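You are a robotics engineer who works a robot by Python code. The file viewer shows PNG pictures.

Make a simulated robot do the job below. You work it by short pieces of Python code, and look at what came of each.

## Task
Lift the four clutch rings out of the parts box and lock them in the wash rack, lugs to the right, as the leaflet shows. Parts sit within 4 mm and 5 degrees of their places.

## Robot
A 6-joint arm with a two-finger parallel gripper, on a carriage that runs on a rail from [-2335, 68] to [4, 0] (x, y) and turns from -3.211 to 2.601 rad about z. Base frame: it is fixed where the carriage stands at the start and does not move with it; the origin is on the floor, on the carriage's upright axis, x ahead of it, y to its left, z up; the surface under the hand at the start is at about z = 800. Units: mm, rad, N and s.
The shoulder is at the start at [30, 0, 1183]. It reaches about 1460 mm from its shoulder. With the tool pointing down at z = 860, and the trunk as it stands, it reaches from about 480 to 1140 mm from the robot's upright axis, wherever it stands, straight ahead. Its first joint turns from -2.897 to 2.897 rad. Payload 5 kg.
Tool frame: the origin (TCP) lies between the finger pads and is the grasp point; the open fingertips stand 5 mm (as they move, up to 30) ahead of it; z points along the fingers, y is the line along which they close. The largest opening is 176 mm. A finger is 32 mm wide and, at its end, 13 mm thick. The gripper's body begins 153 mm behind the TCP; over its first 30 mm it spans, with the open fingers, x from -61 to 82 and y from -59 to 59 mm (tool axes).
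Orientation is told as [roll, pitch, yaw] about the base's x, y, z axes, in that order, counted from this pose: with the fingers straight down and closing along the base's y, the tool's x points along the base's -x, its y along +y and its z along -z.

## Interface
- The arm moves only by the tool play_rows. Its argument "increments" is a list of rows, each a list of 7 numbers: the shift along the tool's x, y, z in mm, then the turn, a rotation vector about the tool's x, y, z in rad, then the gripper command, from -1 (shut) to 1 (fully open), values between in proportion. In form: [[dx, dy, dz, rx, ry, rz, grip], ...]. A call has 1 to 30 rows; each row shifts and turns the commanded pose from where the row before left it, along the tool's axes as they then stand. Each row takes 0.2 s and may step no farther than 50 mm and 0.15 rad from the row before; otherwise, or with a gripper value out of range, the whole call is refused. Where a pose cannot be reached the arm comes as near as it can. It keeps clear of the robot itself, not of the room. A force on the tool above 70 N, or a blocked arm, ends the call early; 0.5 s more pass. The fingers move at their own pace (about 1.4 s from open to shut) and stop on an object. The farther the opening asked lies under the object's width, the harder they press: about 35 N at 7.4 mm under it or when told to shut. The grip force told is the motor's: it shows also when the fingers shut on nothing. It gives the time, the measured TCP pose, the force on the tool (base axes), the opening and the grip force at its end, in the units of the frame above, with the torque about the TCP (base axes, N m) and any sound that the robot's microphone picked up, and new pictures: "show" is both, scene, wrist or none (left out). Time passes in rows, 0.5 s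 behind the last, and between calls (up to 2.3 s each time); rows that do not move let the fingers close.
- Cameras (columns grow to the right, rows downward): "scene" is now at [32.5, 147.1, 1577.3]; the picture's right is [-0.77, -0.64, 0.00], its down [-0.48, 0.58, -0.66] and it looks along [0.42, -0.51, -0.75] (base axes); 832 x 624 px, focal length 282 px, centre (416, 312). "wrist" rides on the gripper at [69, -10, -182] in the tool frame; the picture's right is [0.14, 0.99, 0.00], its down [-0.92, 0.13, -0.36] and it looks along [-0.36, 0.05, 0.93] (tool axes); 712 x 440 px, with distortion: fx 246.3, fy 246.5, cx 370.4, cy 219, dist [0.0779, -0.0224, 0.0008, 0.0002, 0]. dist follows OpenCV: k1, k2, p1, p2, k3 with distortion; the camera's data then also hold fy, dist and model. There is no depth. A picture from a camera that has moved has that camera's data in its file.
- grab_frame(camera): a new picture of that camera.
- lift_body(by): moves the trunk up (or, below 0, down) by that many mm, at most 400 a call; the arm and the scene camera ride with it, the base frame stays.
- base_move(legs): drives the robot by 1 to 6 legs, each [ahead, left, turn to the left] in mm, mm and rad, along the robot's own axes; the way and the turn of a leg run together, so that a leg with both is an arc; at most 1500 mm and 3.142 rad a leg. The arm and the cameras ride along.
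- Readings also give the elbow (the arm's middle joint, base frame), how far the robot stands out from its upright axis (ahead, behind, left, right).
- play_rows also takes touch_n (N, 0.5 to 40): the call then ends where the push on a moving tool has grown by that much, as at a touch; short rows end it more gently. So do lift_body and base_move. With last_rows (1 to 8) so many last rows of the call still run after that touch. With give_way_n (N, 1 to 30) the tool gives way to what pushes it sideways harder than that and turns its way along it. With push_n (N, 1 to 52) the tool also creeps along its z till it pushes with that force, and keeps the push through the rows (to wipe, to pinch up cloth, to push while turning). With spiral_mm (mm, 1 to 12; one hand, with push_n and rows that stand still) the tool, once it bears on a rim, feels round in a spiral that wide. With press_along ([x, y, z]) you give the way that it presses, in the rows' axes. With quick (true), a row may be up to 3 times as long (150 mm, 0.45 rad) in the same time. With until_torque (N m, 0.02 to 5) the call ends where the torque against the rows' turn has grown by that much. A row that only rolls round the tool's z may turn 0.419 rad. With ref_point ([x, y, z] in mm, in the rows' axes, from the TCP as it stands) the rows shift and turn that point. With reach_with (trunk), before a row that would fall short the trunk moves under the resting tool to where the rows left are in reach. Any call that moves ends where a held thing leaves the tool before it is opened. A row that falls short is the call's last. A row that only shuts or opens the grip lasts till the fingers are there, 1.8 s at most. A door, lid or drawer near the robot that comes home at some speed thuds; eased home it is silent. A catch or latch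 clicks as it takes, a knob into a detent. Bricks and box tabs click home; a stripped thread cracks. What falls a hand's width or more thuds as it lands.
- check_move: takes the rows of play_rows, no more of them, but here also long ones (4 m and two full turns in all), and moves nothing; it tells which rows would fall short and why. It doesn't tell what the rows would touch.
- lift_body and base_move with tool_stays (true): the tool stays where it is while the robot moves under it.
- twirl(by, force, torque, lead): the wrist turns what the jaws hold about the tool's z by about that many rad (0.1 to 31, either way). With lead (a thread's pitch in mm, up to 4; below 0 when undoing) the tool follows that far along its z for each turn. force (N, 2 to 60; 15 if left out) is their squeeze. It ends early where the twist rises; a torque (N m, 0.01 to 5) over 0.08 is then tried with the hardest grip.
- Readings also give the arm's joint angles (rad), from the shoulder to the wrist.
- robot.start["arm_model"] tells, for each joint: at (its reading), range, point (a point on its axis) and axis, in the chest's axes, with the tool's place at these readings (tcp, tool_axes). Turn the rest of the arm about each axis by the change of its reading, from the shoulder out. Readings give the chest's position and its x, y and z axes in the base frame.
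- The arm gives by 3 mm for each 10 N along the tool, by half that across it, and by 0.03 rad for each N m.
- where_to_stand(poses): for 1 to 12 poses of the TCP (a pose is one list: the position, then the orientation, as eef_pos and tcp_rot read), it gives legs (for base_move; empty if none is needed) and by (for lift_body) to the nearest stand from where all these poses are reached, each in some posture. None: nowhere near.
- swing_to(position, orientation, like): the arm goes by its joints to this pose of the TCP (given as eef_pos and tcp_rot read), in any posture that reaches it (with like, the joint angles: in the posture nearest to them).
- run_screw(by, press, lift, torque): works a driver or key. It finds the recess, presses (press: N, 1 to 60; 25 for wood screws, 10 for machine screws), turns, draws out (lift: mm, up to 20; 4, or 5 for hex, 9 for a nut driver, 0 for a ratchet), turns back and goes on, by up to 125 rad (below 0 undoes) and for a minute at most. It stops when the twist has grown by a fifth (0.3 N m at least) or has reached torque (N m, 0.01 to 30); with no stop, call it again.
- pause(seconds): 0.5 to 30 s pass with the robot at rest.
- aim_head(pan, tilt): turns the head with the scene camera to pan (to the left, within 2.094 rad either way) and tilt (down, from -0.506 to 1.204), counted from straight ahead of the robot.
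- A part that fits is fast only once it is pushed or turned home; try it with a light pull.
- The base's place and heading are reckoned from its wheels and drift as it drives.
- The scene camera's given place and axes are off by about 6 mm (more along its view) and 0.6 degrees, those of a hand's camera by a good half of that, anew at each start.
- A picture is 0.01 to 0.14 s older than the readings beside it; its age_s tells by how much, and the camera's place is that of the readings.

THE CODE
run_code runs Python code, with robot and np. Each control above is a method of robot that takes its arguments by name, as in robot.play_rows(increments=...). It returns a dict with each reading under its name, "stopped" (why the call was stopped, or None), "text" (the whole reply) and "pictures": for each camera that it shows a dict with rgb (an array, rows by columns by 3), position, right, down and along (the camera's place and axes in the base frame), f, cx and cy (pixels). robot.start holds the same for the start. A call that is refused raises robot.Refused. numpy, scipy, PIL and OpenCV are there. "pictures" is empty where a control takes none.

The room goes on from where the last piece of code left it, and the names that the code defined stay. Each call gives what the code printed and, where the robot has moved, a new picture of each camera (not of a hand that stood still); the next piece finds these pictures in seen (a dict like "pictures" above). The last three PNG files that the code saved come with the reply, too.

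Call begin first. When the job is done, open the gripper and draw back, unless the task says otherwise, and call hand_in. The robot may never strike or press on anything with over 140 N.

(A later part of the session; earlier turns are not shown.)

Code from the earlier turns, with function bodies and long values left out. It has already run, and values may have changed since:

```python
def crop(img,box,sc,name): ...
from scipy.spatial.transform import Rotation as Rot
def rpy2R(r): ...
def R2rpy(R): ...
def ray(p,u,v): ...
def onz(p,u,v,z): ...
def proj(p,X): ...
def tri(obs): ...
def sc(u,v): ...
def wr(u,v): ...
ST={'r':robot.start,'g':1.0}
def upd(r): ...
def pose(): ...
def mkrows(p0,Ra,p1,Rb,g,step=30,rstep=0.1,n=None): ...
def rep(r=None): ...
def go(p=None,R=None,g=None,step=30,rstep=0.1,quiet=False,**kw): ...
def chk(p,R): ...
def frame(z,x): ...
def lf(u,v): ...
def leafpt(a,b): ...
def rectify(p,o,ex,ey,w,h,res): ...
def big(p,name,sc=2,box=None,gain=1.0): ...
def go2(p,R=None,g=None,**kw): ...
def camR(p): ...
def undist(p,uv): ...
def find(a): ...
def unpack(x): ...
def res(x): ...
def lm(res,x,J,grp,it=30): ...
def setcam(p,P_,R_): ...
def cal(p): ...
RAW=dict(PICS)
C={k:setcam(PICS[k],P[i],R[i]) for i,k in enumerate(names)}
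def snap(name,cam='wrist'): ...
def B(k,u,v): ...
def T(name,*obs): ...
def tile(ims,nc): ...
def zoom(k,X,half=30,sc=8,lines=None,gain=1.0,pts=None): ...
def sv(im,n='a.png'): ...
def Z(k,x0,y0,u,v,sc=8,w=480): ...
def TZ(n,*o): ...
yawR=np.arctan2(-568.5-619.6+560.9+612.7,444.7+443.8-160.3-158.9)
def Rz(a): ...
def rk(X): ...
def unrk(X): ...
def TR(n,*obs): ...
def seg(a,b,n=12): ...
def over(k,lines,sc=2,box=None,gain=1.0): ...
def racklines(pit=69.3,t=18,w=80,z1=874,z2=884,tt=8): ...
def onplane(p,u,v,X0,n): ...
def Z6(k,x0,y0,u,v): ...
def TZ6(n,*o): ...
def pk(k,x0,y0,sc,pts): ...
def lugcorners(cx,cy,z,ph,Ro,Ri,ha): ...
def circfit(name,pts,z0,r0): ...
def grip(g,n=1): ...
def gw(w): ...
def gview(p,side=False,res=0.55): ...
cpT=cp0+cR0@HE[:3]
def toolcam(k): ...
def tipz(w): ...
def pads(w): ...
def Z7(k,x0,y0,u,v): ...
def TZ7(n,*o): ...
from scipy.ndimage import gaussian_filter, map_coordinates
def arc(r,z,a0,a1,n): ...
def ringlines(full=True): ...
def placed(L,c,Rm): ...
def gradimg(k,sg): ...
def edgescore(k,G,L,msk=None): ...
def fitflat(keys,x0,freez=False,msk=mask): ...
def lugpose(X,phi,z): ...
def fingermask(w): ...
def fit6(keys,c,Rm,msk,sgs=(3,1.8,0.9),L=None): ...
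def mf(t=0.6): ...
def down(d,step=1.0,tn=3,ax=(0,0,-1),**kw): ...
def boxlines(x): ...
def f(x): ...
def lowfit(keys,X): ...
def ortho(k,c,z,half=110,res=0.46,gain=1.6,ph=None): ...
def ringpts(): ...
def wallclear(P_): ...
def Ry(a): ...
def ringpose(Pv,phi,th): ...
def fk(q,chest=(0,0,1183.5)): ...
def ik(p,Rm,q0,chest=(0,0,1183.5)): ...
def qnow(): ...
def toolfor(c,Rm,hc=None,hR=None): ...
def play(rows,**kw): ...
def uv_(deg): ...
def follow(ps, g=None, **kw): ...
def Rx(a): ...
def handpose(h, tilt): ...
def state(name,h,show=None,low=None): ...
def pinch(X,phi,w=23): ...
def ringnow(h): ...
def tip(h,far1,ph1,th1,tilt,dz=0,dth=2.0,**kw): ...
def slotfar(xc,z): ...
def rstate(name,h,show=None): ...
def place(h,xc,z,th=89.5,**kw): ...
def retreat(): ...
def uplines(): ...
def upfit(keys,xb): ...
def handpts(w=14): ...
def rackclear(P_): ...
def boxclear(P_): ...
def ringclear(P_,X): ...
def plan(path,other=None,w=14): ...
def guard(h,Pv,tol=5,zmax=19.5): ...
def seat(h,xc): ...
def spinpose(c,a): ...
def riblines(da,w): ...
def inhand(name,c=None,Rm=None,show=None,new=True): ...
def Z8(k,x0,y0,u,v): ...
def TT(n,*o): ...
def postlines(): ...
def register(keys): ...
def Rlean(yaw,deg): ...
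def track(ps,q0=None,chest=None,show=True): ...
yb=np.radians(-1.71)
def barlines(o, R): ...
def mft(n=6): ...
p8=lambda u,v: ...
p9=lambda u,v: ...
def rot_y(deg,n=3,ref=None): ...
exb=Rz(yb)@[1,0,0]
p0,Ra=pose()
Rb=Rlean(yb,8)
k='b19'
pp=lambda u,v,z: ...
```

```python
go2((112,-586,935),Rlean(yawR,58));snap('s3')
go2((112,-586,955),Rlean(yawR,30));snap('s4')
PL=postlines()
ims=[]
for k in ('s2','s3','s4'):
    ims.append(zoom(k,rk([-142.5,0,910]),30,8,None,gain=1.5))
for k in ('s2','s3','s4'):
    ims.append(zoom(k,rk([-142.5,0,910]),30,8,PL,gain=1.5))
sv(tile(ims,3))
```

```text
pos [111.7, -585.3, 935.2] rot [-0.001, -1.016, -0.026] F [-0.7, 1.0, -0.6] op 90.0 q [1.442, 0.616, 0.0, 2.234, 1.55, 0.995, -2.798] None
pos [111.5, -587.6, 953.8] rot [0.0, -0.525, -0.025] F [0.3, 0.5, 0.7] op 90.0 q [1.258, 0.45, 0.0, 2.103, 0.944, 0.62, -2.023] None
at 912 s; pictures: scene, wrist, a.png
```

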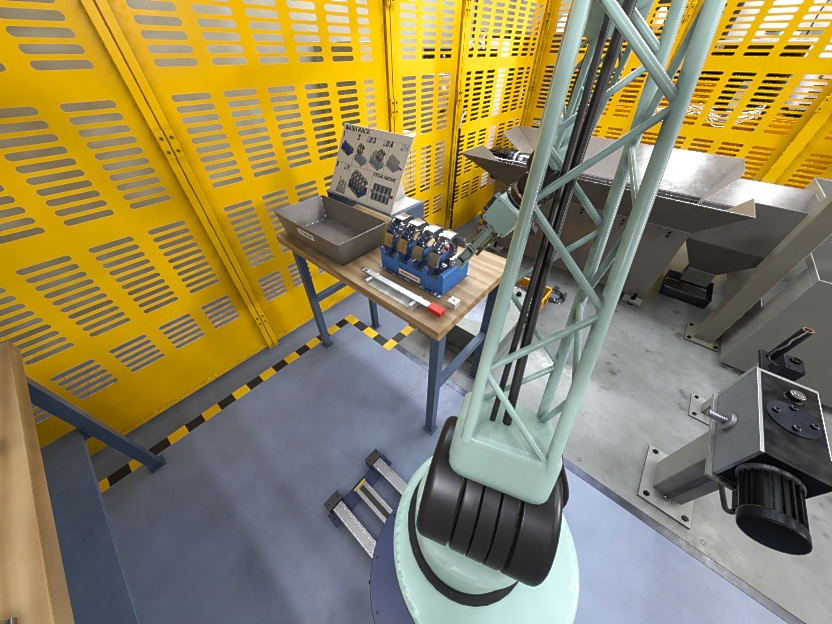

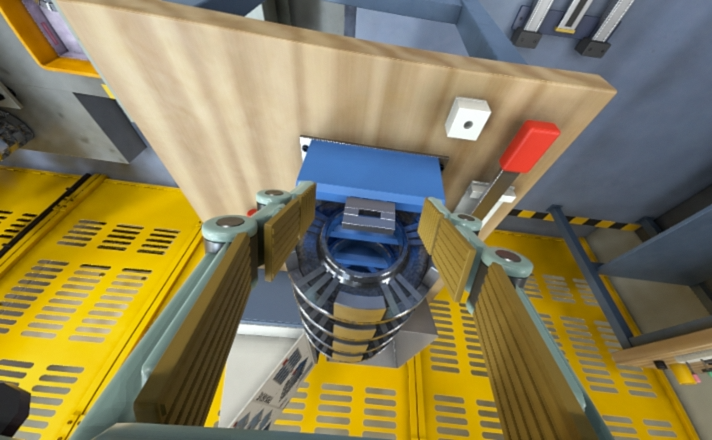

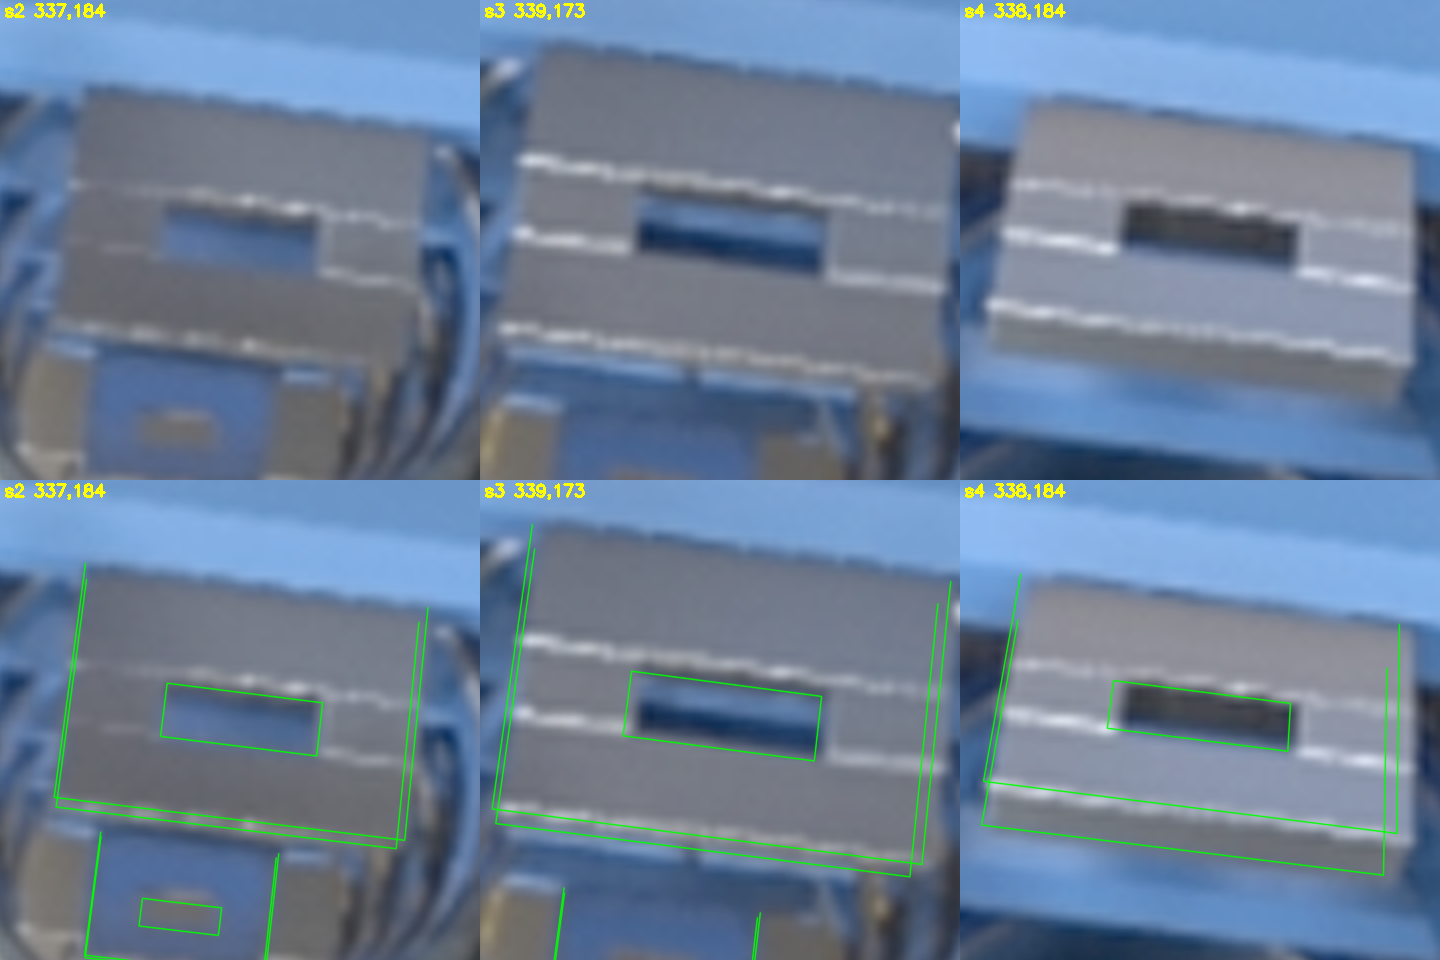

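```python
yb=np.radians(-1.75);Rb=Rlean(yb,8);exb=Rz(yb)@[1,0,0]
go((105,-540,1010),Rlean(yb,20),quiet=True)
go((140,-420,960),Rb,g=gw(44),quiet=True)
go2((162,-420.7,870),Rb)
r=go((166.5,-420.8,838),Rb,step=4,touch_n=4,quiet=True)
go2((166.5,-420.8,838),Rb)
snap('b20')
sv(over('b20',[],4,(300,100,440,300)))
```

```text
pos [162.2, -420.6, 869.2] rot [0.005, -0.138, -0.035] F [-0.4, -0.3, 0.2] op 43.9 q [0.869, 0.454, 0.0, 2.253, 0.302, 0.36, -1.108] None
pos [166.7, -422.4, 836.7] rot [0.01, -0.138, -0.036] F [0.2, 0.1, -0.3] op 43.9 q [0.867, 0.508, 0.0, 2.265, 0.375, 0.298, -1.182] None
at 920 s; pictures: scene, wrist, a.png
```

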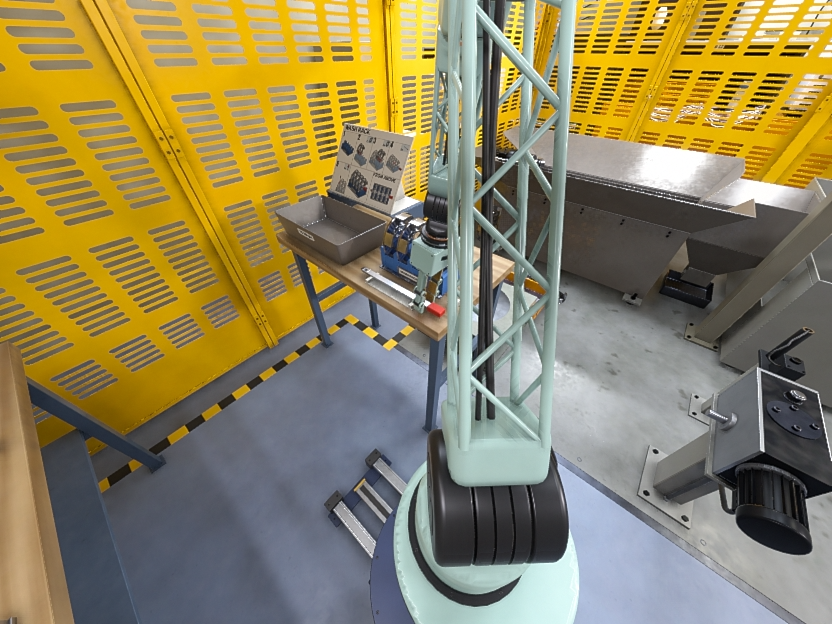

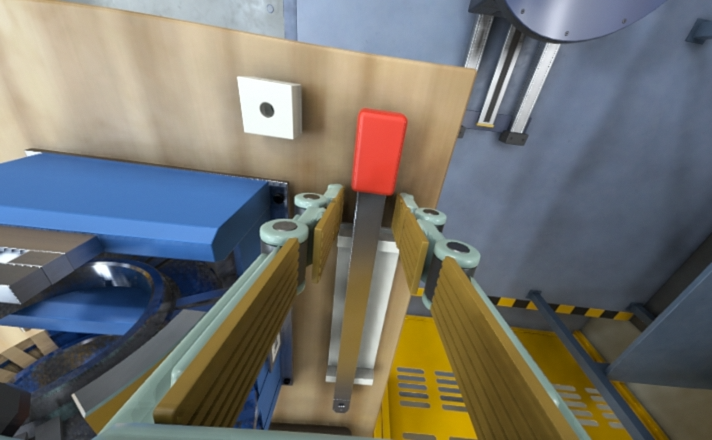

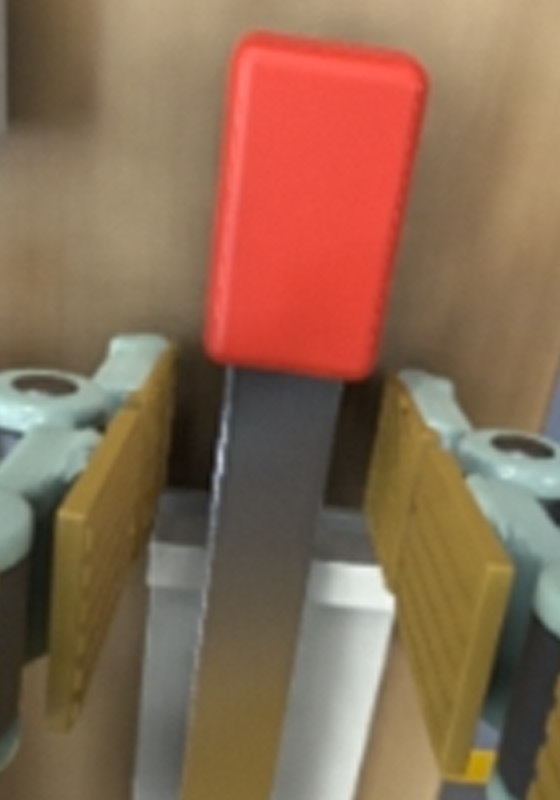

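```python
k='b20';pp=lambda u,v,z:onz(C[k],300+u/4,100+v/4,z).round(1)
print('face',pp(222,367,832),pp(362,381,832),'blade',pp(224,450,825),pp(328,460,825))
p0,Ra=pose()
go((166,-421.0,837.5),Rb,quiet=True)
grip(gw(26),1);grip(-1,1);snap('b21');Pg=pose();rep()
down(14,step=7,tn=0,ax=(0,0,1));snap('b22');mft(4);snap('b23')
sv(tile([over(k,[],4,(310,340,400,440)) for k in ('b21','b22','b23')],3))
```

```text
face [ 147.4 -433.2  832. ] [ 147.5 -407.4  832. ] blade [ 168.1 -431.7  825. ] [ 168.2 -410.9  825. ]
t 921.9 pos [165.4, -418.9, 838.2] rot [-0.003, -0.14, -0.029] F [0.9, -1.3, 1.0] T [0.06, 0.14, -0.05] op 21.6 gf 34.8 q [0.86, 0.503, 0.0, 2.274, 0.361, 0.286, -1.171] stop None
   > mean force: [0.24, -0.19, 0.05]
   > joints allow a turn about the tool's z of: [4.189, -1.745]
pos [163.7, -418.9, 850.8] rot [-0.001, -0.138, -0.024] F [-0.8, -0.2, -4.7] T [0.0, 0.27, 0.0] op 21.6 gf 34.5 
F [ 0.12  0.04 -4.6 ] T [ 0.022  0.33  -0.01 ] +- [0.007 0.006 0.006] pos [165.0, -418.1, 852.2] [0.001, -0.138, -0.024] gf 34.2
at 925 s; pictures: scene, wrist, a.png
```

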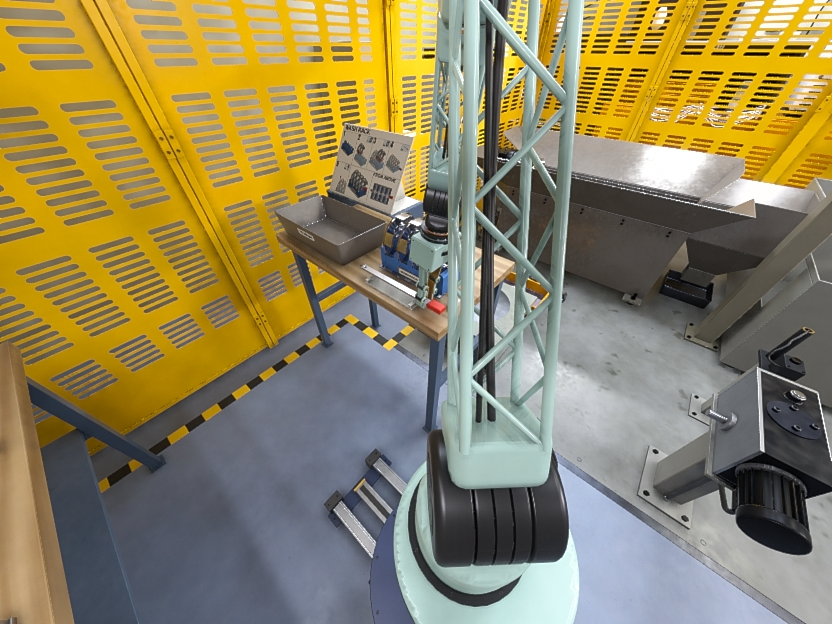

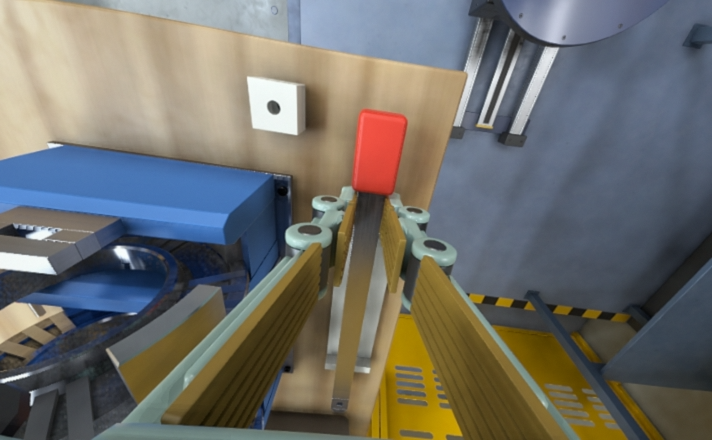

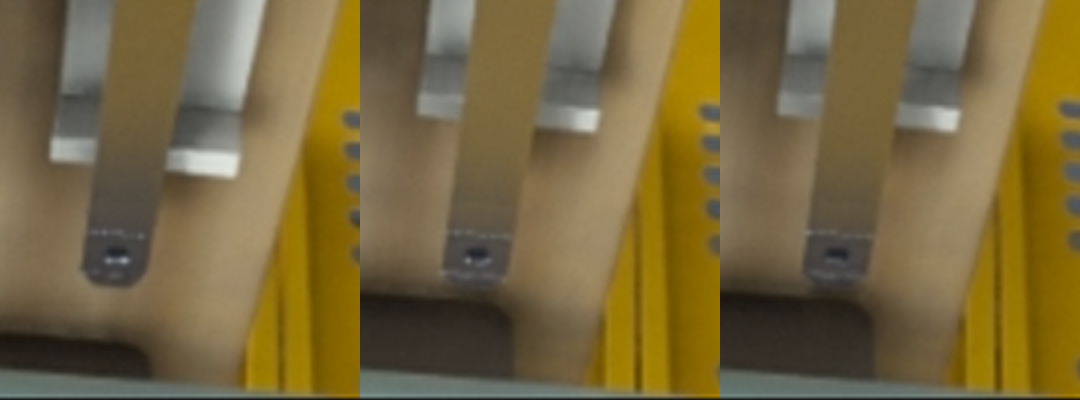

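```python
pg,Rg=Pg
tc=toolcam('b23')
nT=Rg.T@[0,0,1]; oT=Rg.T@(np.array([0,0,825.3-pg[2]]))
def onT(tc,u,v,dz=0):
    o,d=ray(tc,u,v);return o+d*(((oT+nT*dz)-o)@nT)/(d@nT)
hT=onT(tc,310+(837-720)/4,340+254/4);tT=onT(tc,310+(834-720)/4,340+287/4,-1.5)
print('hole',hT,'tip',tT, 'in level axes',Rg@hT,Rg@tT)
eL=onT(tc,310+(820-720)/4,340+120/4);eR=onT(tc,310+(893-720)/4,340+128/4);print(eL,eR)
# bar axes in the tool
dT=np.cross([0,1,0],nT);dT/=np.linalg.norm(dT)
if (Rg@dT)[0]<0:dT=-dT
cT=Rg.T@np.array([0,0,822.4-pg[2]])   # point of the blade's axis under the TCP
Lt=(tT-cT)@dT;print('tip ahead',Lt,'dT',dT)
dT2=dT+np.array([0,(hT[1]+ (eL[1]+eR[1])/2)/2/270,0])*0.5;dT2/=np.linalg.norm(dT2)
BT=np.c_[dT2,np.cross(nT,dT2),nT];BT=Rot.from_matrix(BT).as_matrix()
Rins=Rz(yawR)@BT.T;print(R2rpy(Rins))
def ptip(x,y=0.8,z=909.4,R=None):
    R=Rins if R is None else R
    return rk([x,y,z])-R@(cT+dT2*Lt)
P1=ptip(-163);print(P1)
way=[np.array([165,-419,890.]),np.array([120,-425,P1[2]+5]),np.array([-100,-445,P1[2]+5]),np.array([P1[0]-12,-475,P1[2]+5]),np.array([P1[0]-12,P1[1],P1[2]]),P1]
qs=track([(w,Rins) for w in way])
```

```text
hole [-287.681   -0.75    53.57 ] tip [-311.264   -0.04    58.407] in level axes [292.192  -9.387 -12.9  ] [316.229  -9.389 -14.4  ]
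[-216.131  -11.699   43.52 ] [-216.698   10.378   43.534]
tip ahead 316.368547827832 dT [-0.99  0.    0.14]
[-0.003 -0.14  -0.024]
[-177.268 -577.42   925.199]
[ 165. -419.  890.] [-0.   -0.14 -0.02] [ 0.86  0.42  2.24  0.27  0.39 -1.08] err 0.0
[ 120. -425.  930.] [-0.   -0.14 -0.02] [ 0.93  0.34  2.26  0.25  0.46 -1.12] err 0.0
[-100. -445.  930.] [-0.   -0.14 -0.02] [ 1.35  0.26  2.41  0.32  0.45 -1.61] err 0.0
[-189. -475.  930.] [-0.   -0.14 -0.02] [ 1.54  0.28  2.38  0.3   0.49 -1.78] err 0.0
[-189. -577.  925.] [-0.   -0.14 -0.02] [ 1.55  0.4   2.18  0.26  0.58 -1.74] err 0.0
[-177. -577.  925.] [-0.   -0.14 -0.02] [ 1.53  0.4   2.17  0.26  0.57 -1.72] err 0.0
at 925 s; pictures: none, as the robot has not moved
```

```python
from scipy.interpolate import interp1d
def smoothpath(pts,R,vmax=22):
    p0,Ra=pose();P=np.array([p0]+list(pts));s=np.r_[0,np.cumsum(np.linalg.norm(np.diff(P,axis=0),axis=1))]
    n=int(np.ceil(s[-1]/vmax))+3
    v=np.minimum(np.minimum(np.arange(1,n+1),np.arange(n,0,-1))/4,1);u=np.r_[0,np.cumsum(v)];u=u/u[-1]*s[-1]
    Q=interp1d(s,P,axis=0)(np.clip(u,0,s[-1]))
    return follow([(q,R) for q in Q])
smoothpath(way[:5],Rins,vmax=23)
go(P1,Rins,step=5,quiet=True);mft(1);snap('i1')
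tipl=lambda k:[(lambda p,R:np.array([p+R@(cT+BT@q) for q in [[Lt-60,-11,2.9],[Lt-13,-11,2.9],[Lt,-5.5,1.4],[Lt,5.5,1.4],[Lt-13,11,2.9],[Lt-60,11,2.9]]]))(*RAW[k]['tcp'])]
def tipnow():
    p,R=pose();d=R@dT2;print('tip',unrk(p+R@(cT+dT2*Lt)).round(1),'grip',unrk(p+R@cT).round(1),'yaw,pitch deg',np.degrees([np.arctan2(d[1],d[0])-yawR,np.arcsin(d[2])]).round(2))
tipnow()
X=rk([-150,0,909])
sv(tile([zoom('i1',X,32,10,None,gain=1.4),zoom('i1',X,32,10,PL+tipl('i1'),gain=1.4)],2))
```

```text
F [ 0.1  -0.23 -4.62] T [ 0.02  0.32 -0.03] +- [0. 0. 0.] pos [-176.4, -576.1, 924.5] [-0.006, -0.14, -0.024] gf 34.4
tip [-162.2    1.9  908.7] grip [-478.5    2.1  908.7] yaw,pitch deg [-0.04  0.  ]
at 932 s; pictures: scene, wrist, a.png
```

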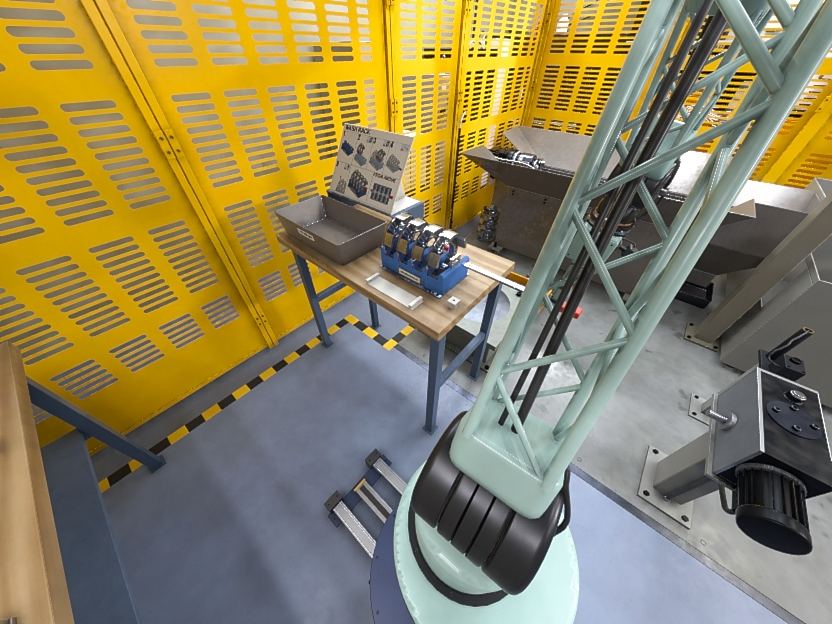

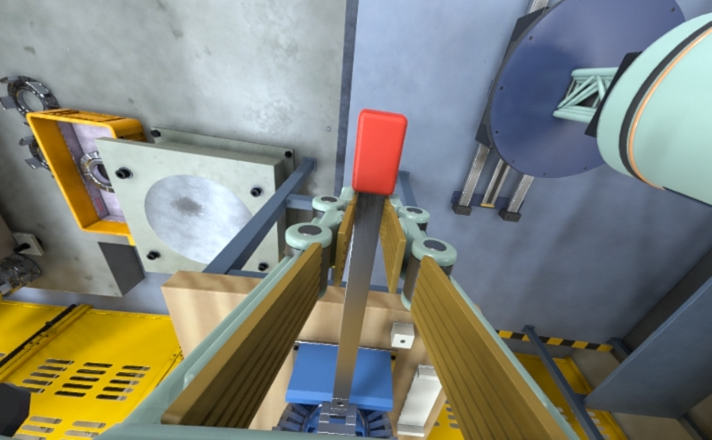

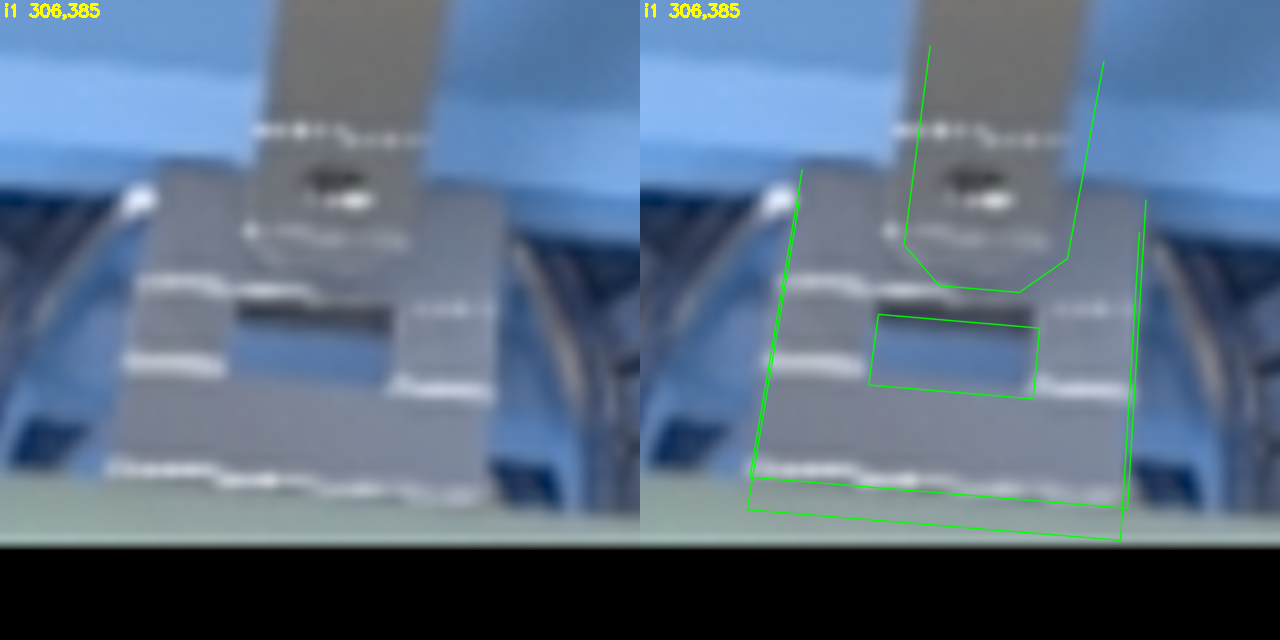

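```python
def relslot(k,u,v,ahead):
    tc=toolcam(k);o,d=ray(tc,u,v)
    X=o+d*((cT+dT2*(Lt+ahead)-o)@dT2)/(d@dT2)
    return (BT.T@(X-cT)).round(1)
tc=toolcam('i1')
f=lambda a,b:(306+a/10,385+b/10)
print('slot',relslot('i1',*f(313,345),19.7),[relslot('i1',*f(*q),19.7) for q in [(237,297),(395,303),(390,393),(228,380)]])
for q in [(337,186),(255,130),(428,140),(248,230),(413,242)]: print((BT.T@(onT(tc,*f(*q))-cT)).round(1))
print(RAW['i1']['position'],C['i1']['position'],RAW['i1']['tcp'][0]+RAW['i1']['tcp'][1]@cpT)
```

```text
slot [336.1   0.3   1.8] [array([336.1, -11.2,  -2.9]), array([336.1,  11.3,  -3.8]), array([336.1,  11.7,   6.4]), array([336.1, -10.9,   6.5])]
[292.5   0.2   2.9]
[280.9 -11.5   2.9]
[279.6  11.1   2.9]
[305.1 -10.8   2.9]
[304.6  11.5   2.9]
[-270.5 -585.  1095. ] [-267.015 -584.001 1086.263] [-265.741 -581.227 1087.547]
at 932 s; pictures: none, as the robot has not moved
```

```python
def mvb(dx,dy=0,dz=0,step=3,tn=3,yaw=0,pitch=0,**kw):
    v=BT@np.array([dx,dy,dz],float);n=max(1,int(np.ceil(np.linalg.norm(v)/step)))
    rv=BT@np.radians([0,-pitch,yaw])
    if tn: kw['touch_n']=tn
    r=play([[*map(float,v/n),*map(float,rv/n),ST['g']]]*n,**kw)
    print('F',r['wrist_force'],'T',r['ft_torque'],'gf',r['gripper_force'],'t',r['t'],(r['stopped'] or '')[:30]);tipnow();return r
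mvb(17,0.2,1.2);snap('i2')
r=mvb(30,step=2.5);mft(1);snap('i3')
sv(tile([zoom(k,rk([-145,0,909]),32,10,None,gain=1.4) for k in ('i2','i3')],2))
```

```text
F [-0.9, -0.2, -5.1] T [0.05, 0.35, 0.02] gf 35.0 t 933.7 
tip [-144.6    1.6  907.8] grip [-460.9    1.1  908.4] yaw,pitch deg [ 0.08 -0.11]
F [-0.3, -0.3, -3.9] T [0.02, 0.39, 0.0] gf 34.7 t 936.7 
tip [-115.6    0.9  907.3] grip [-431.9    1.   907.9] yaw,pitch deg [-0.02 -0.11]
F [-0.28 -0.41 -4.74] T [-0.01  0.42 -0.03] +- [0. 0. 0.] pos [-129.9, -578.3, 923.9] [-0.006, -0.14, -0.024] gf 34.4
at 937 s; pictures: scene, wrist, a.png
```

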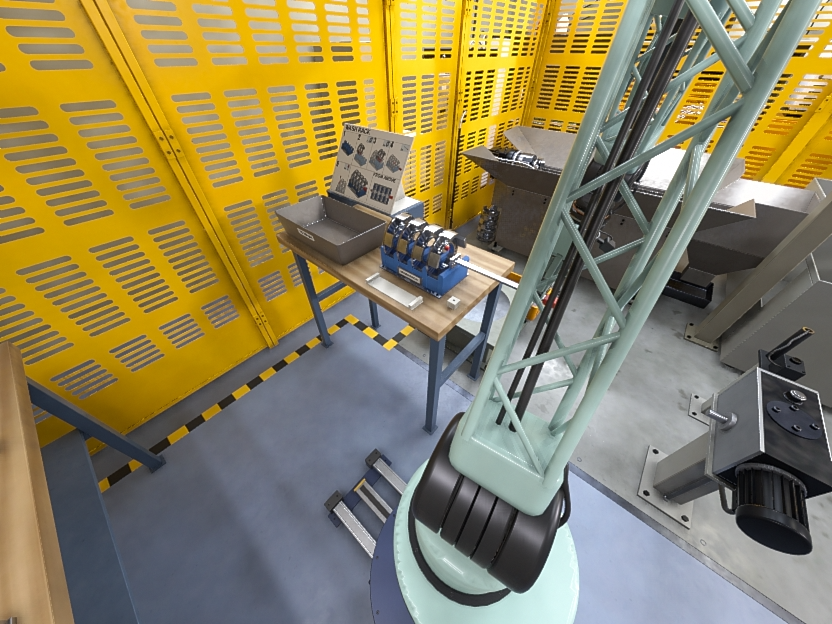

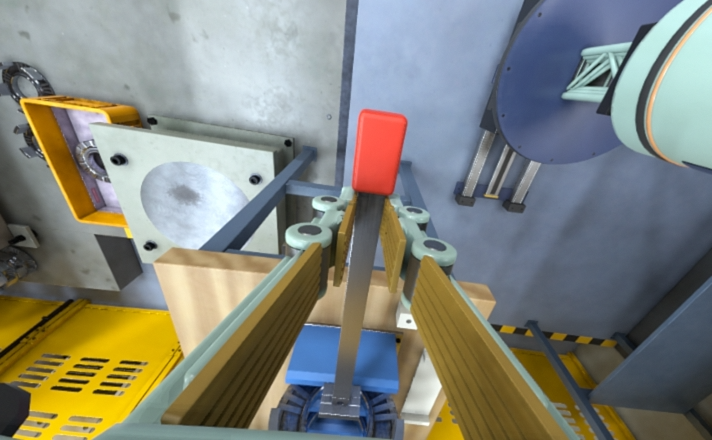

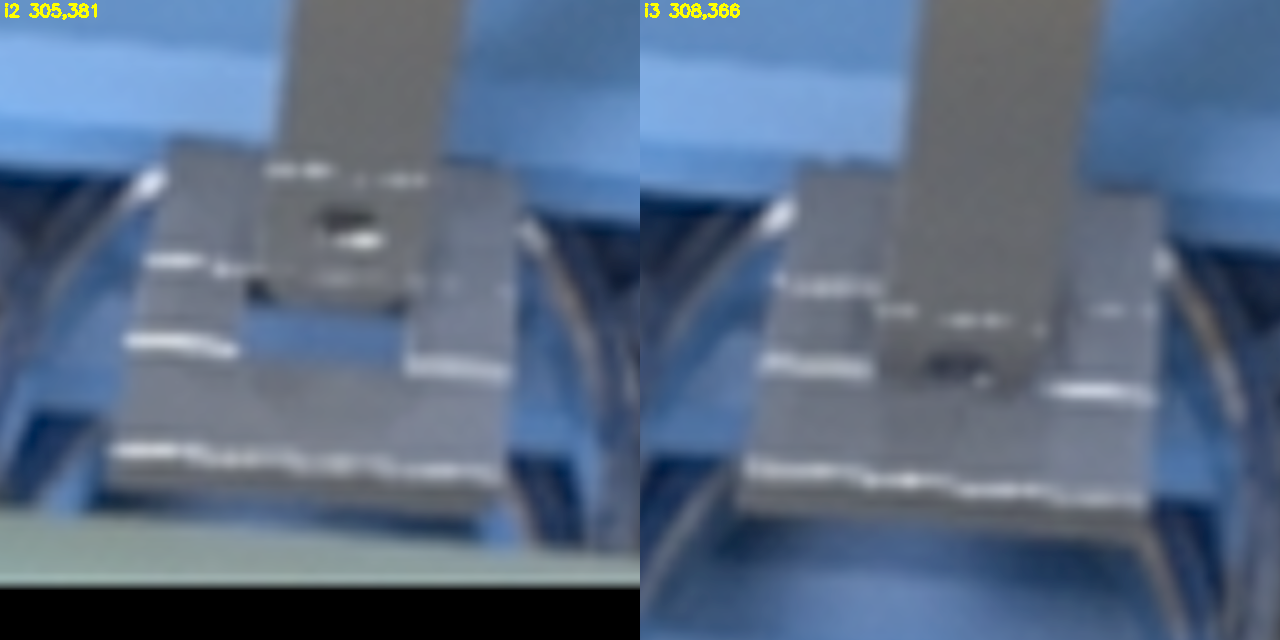

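```python
r=mvb(10,0,1.5,step=4,tn=4)
r=mvb(90,step=5,tn=4);mft(1);snap('i4')
if not r['stopped']:
    r=mvb(80,step=5,tn=4);mft(1);snap('i5')
sv(tile([zoom(k,rk([-145,0,909]),32,10,None,gain=1.4) for k in ('i4','i5') if k in C],2))
```

```text
F [-0.7, -0.1, -5.2] T [0.02, 0.41, 0.0] gf 34.8 t 938.2 
tip [-105.3    0.6  909.4] grip [-421.6    0.8  910.3] yaw,pitch deg [-0.02 -0.17]
F [1.1, 0.2, -6.1] T [-0.03, 0.38, 0.0] gf 34.8 t 942.2 
tip [-14.2   2.1 908.9] grip [-330.5    2.7  909.5] yaw,pitch deg [-0.1  -0.11]
F [ 0.14 -0.35 -4.8 ] T [-0.02  0.44  0.  ] +- [0. 0. 0.] pos [-29.1, -579.2, 927.4] [-0.006, -0.139, -0.026] gf 34.2
F [0.0, -0.8, -3.9] T [-0.03, 0.34, -0.07] gf 34.3 t 946.6 
tip [ 67.2   1.4 910.3] grip [-249.2    1.9  910.9] yaw,pitch deg [-0.1  -0.11]
F [-0.11 -0.27 -4.7 ] T [ 0.01  0.3  -0.02] +- [0. 0. 0.] pos [51.4, -582.5, 924.4] [-0.004, -0.14, -0.026] gf 34.9
at 947 s; pictures: scene, wrist, a.png
```

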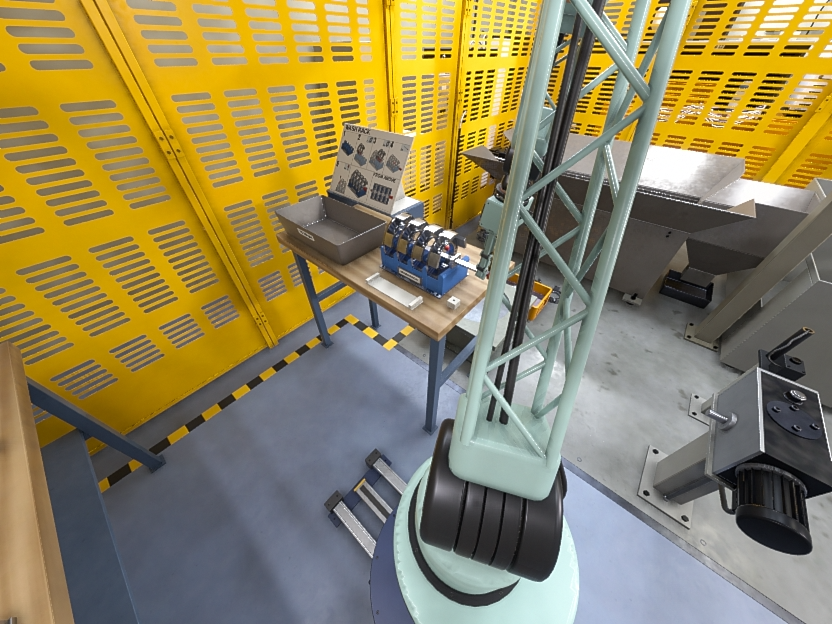

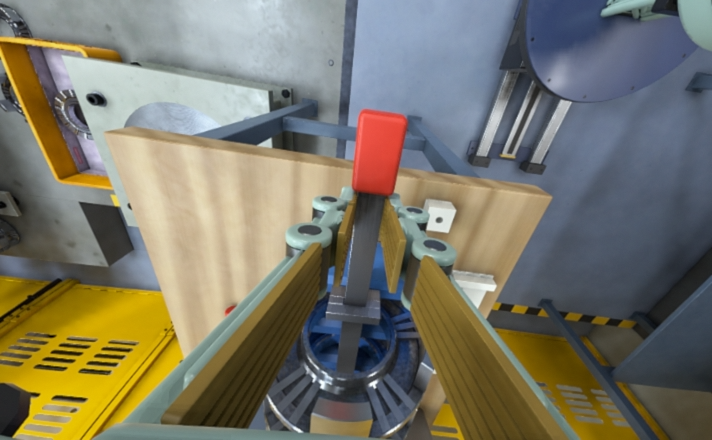

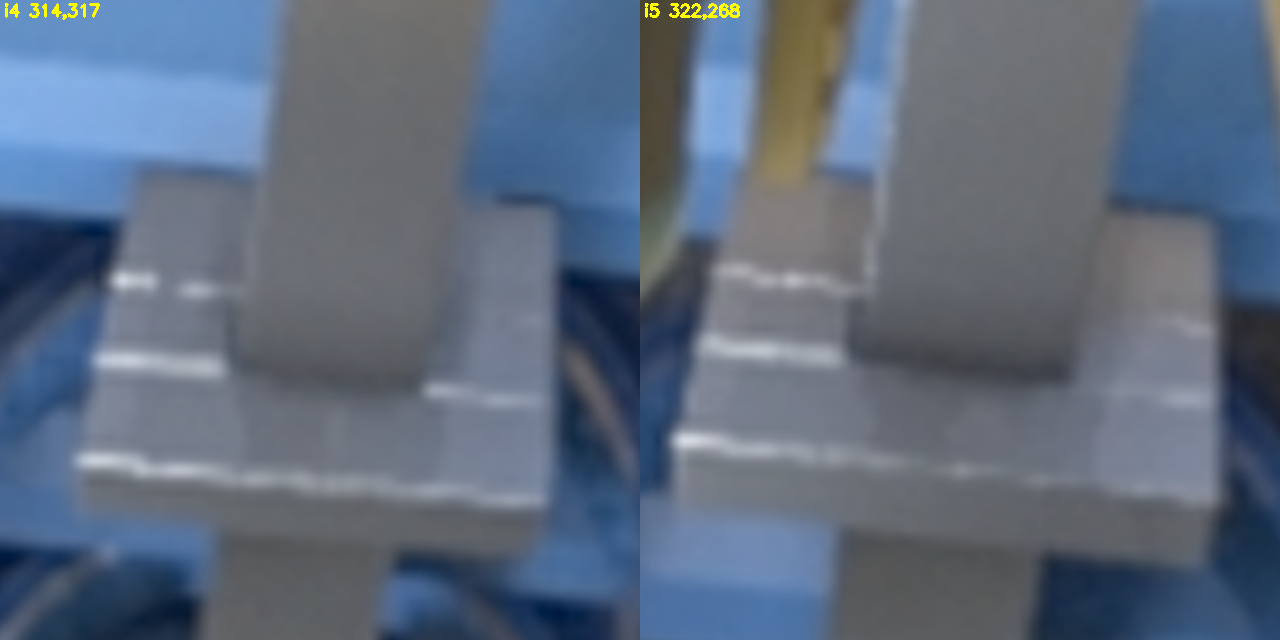

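```python
r=mvb(55,-1.0,0,step=5,tn=4)
if not r['stopped']:
    r=mvb(26,0,0,step=2,tn=3.5)
mft(2);snap('i6')
sv(over('i6',[],4,(290,170,440,370),gain=1.3))
```

```text
F [-0.3, 0.2, -5.1] T [0.06, 0.37, 0.11] gf 34.6 t 950.4 stopped in row 12: the force o
tip [118.8   1.4 907.5] grip [-197.6   -0.2  909.4] yaw,pitch deg [ 0.29 -0.34]
F [ 0.15  0.4  -6.74] T [0.055 0.47  0.05 ] +- [0.039 0.007 0.021] pos [105.7, -583.4, 926.3] [-0.006, -0.143, -0.019] gf 34.9
at 951 s; pictures: scene, wrist, a.png
```

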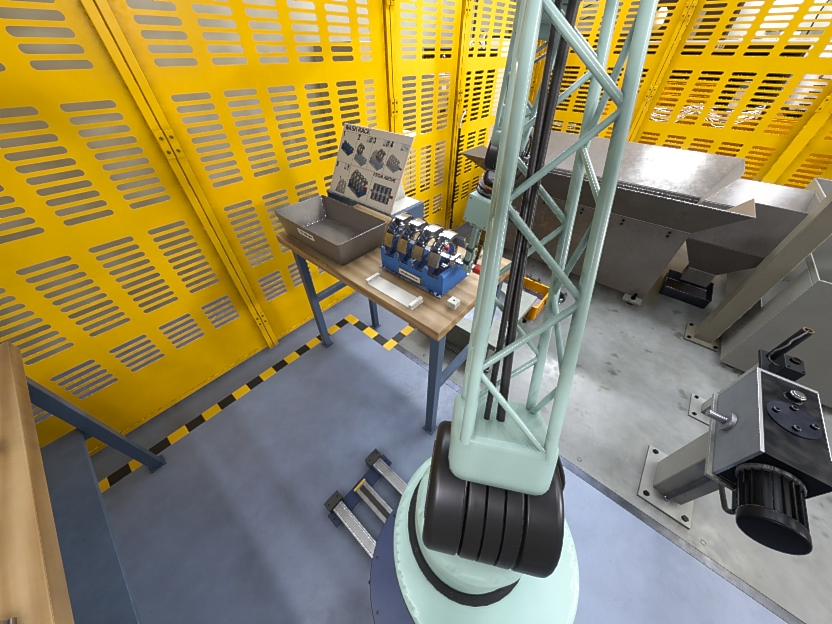

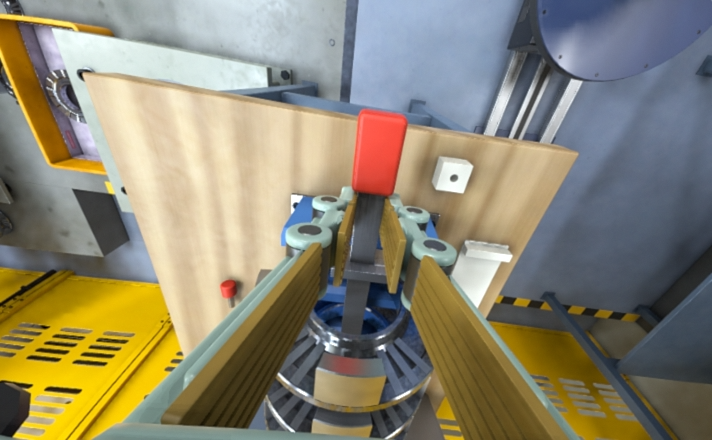

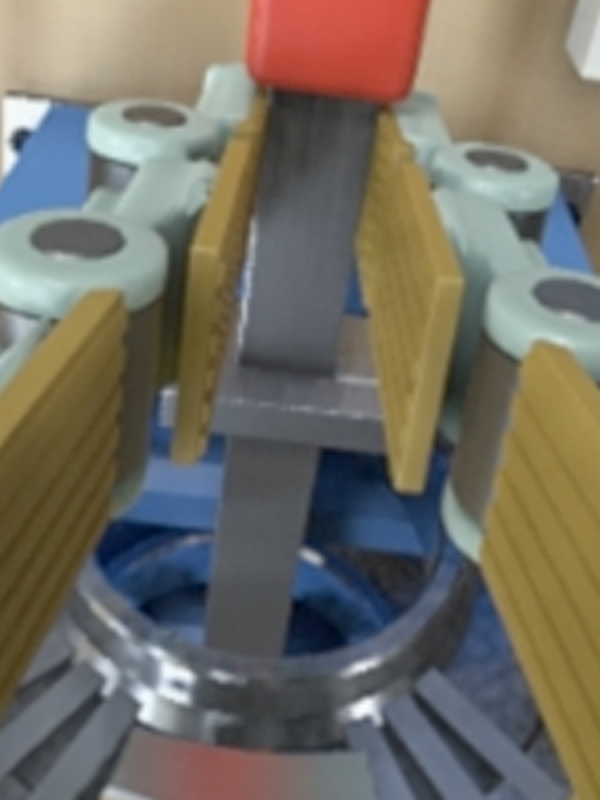

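```python
def redstat(k):
    im=RAW[k]['rgb'].astype(float)[95:210,340:425]
    a=np.clip(((im[...,0]-im[...,1])/(im[...,0]+im[...,1]+20)-0.22)/0.25,0,1)
    v,u=np.mgrid[95:210,340:425];S=a.sum()
    col=a[:,32:46].sum(0).mean()
    return np.round([S,(a*u).sum()/S,(a*v).sum()/S,col],2)
for k in ('b21','b22','b23','i1','i2','i3','i4','i5','i6'): print(k,redstat(k))
mvb(0,0,-1.0,tn=0);mft(2);snap('i7');print(redstat('i7'))
sv(tile([over(k,[],6,(340,100,420,210)) for k in ('b23','i7')],2))
```

```text
b21 [3518.72  378.51  151.69   81.58]
b22 [3491.78  378.4   151.69   81.31]
b23 [3499.16  378.38  151.71   81.35]
i1 [3301.15  378.7   152.22   78.4 ]
i2 [3378.19  378.56  152.12   80.22]
i3 [3352.95  378.59  152.11   79.45]
i4 [3432.58  378.5   152.19   80.94]
i5 [3453.88  378.47  152.1    81.17]
i6 [3470.35  378.31  152.22   81.44]
F [-1.0, 0.1, -5.8] T [0.03, 0.42, -0.03] gf 34.6 t 951.8 
tip [120.1   3.5 912. ] grip [-196.3    2.   910.4] yaw,pitch deg [0.27 0.29]
F [-0.29  0.56 -6.39] T [0.04  0.39  0.045] +- [0.014 0.007 0.004] pos [105.7, -583.4, 926.2] [-0.003, -0.145, -0.019] gf 34.9
[3465.58  378.32  152.17   81.24]
at 953 s; pictures: scene, wrist, a.png
```

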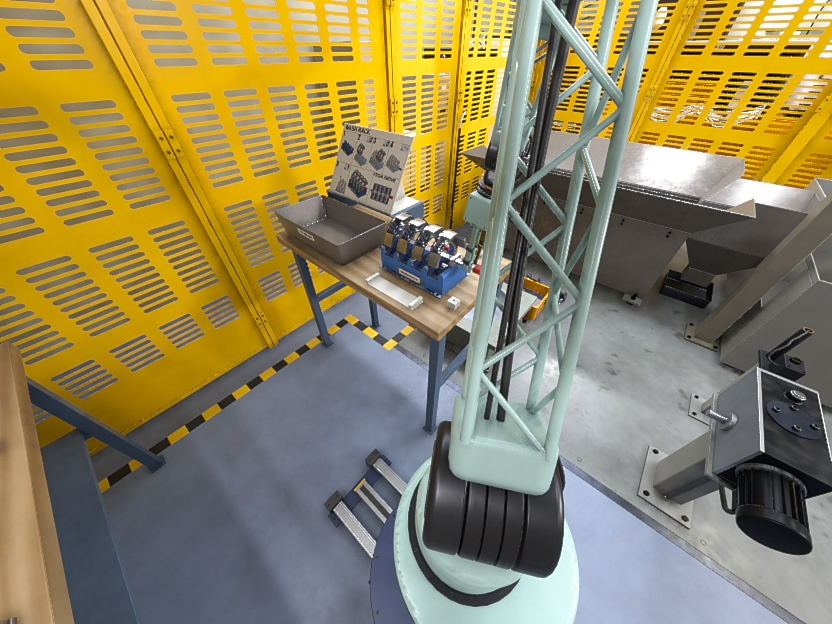

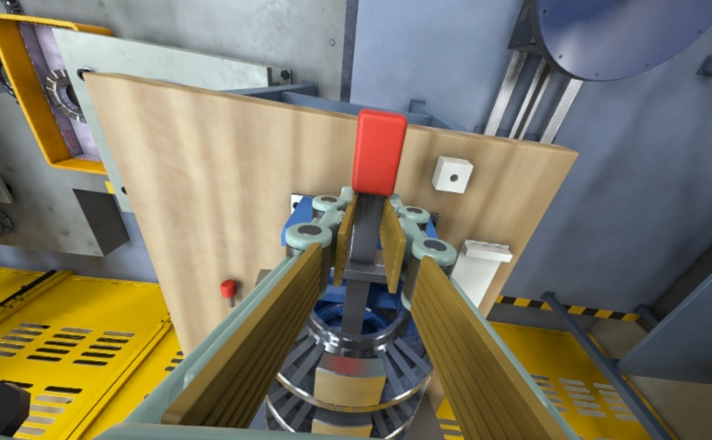

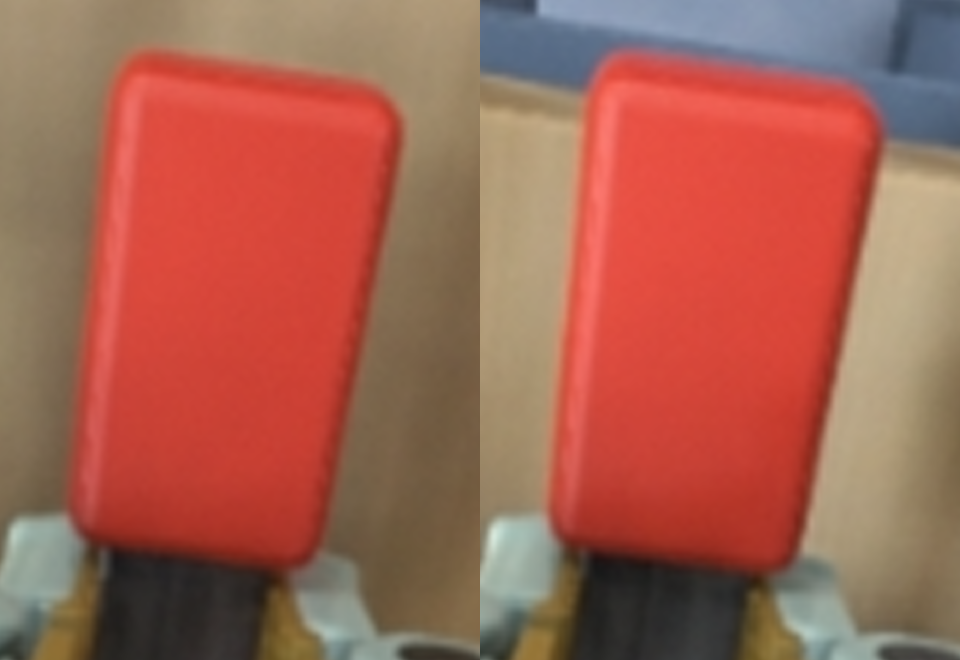

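```python
mvb(0,0.3,-1.2,tn=0);F,T=mft(2)
if F[2]<-5.4:
    mvb(0,0,-1.0,tn=0);F,T=mft(2)
r=mvb(27,0,0,step=2,tn=4);mft(2);snap('i8');print(redstat('i8'))
```

```text
F [1.3, -0.6, -3.4] T [0.03, 0.48, 0.02] gf 34.8 t 953.6 
tip [120.5   2.8 909.8] grip [-195.9    1.1  908.5] yaw,pitch deg [0.3  0.23]
F [ 0.1  -0.15 -3.63] T [0.03  0.25  0.015] +- [0.014 0.007 0.018] pos [106.0, -584.2, 924.3] [-0.004, -0.141, -0.019] gf 34.9
F [-1.8, -0.2, -2.8] T [0.03, 0.28, -0.05] gf 34.2 t 957.3 stopped in row 11: the force o
tip [135.7   2.9 909. ] grip [-180.7    2.1  909.3] yaw,pitch deg [ 0.15 -0.06]
F [-1.06 -0.12 -2.96] T [ 0.015  0.305 -0.09 ] +- [0.004 0.011 0.   ] pos [121.4, -583.7, 925.1] [-0.004, -0.139, -0.021] gf 34.4
[3387.16  378.57  152.72   80.1 ]
at 958 s; pictures: scene, wrist
```

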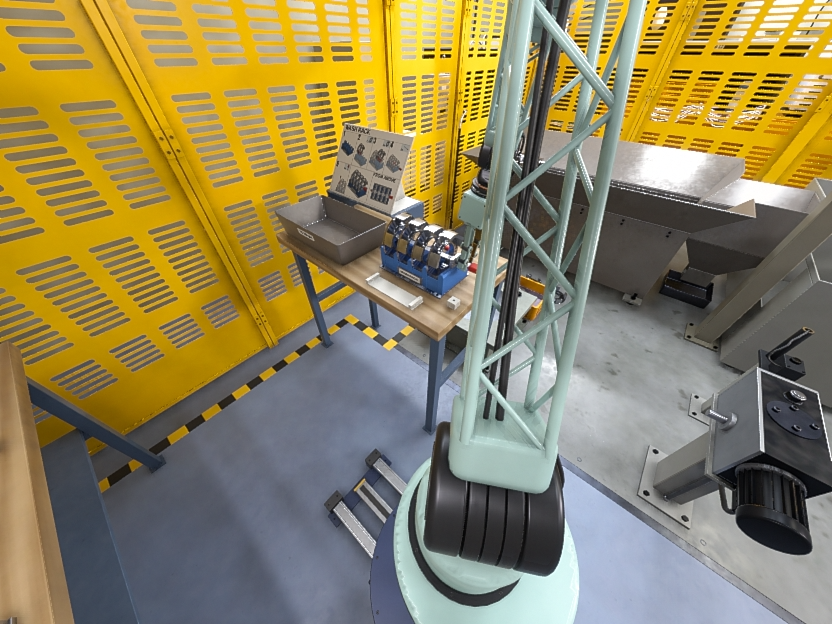

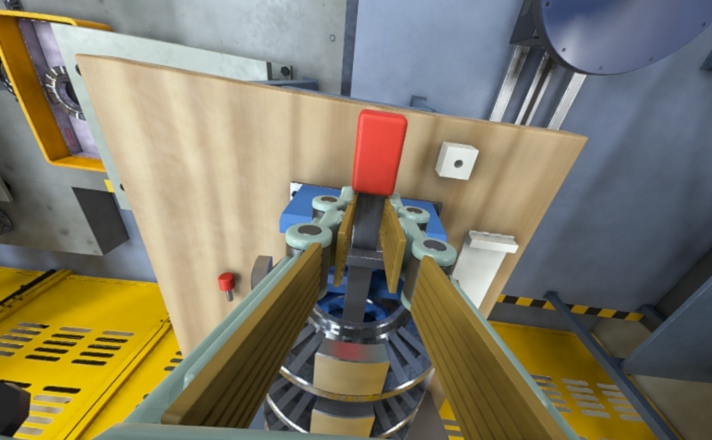

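```python
def hedges(k):
    im=RAW[k]['rgb'].astype(float)
    def cross(p0,p1,w):
        p0=np.array(p0,float);p1=np.array(p1,float);t=np.linspace(0,1,121);d=(p1-p0);n=np.array([-d[1],d[0]])/np.linalg.norm(d)
        P=p0+t[:,None]*d
        pr=np.mean([map_coordinates(im[...,0]-im[...,1],[(P+n*s)[:,1],(P+n*s)[:,0]],order=1) for s in np.linspace(-w,w,21)],0)
        lo=pr[:15].mean();hi=pr[-25:].mean();a=np.clip((pr-lo)/(hi-lo),0,1)
        return (1-a.mean())*np.linalg.norm(d)
    return np.round([cross((384,105),(382.5,117),12),cross((374.4,200),(376,188),7),cross((351,125),(363,126),6),cross((413,131),(401,129),6),cross((347,178),(359,179),6),cross((403,184),(391,182),6)],2)
for k in ('b21','b23','i1','i3','i5','i6','i7','i8'): print(k,hedges(k))
sv(tile([over(k,[],5,(325,100,420,335)) for k in ('b23','i7','i8')],3))
```

```text
b21 [6.24 7.26 6.12 7.47 5.11 8.12]
b23 [6.24 7.29 5.98 7.64 5.11 8.24]
i1 [6.03 7.25 5.88 7.68 4.82 8.05]
i3 [6.11 7.15 5.89 7.68 4.81 8.1 ]
i5 [6.23 6.89 5.75 7.38 4.84 8.36]
i6 [6.29 6.66 5.68 7.71 4.7  8.34]
i7 [6.31 6.66 5.67 7.72 4.69 8.34]
i8 [5.93 6.62 5.63 7.7  4.68 8.28]
at 958 s; pictures: a.png
```

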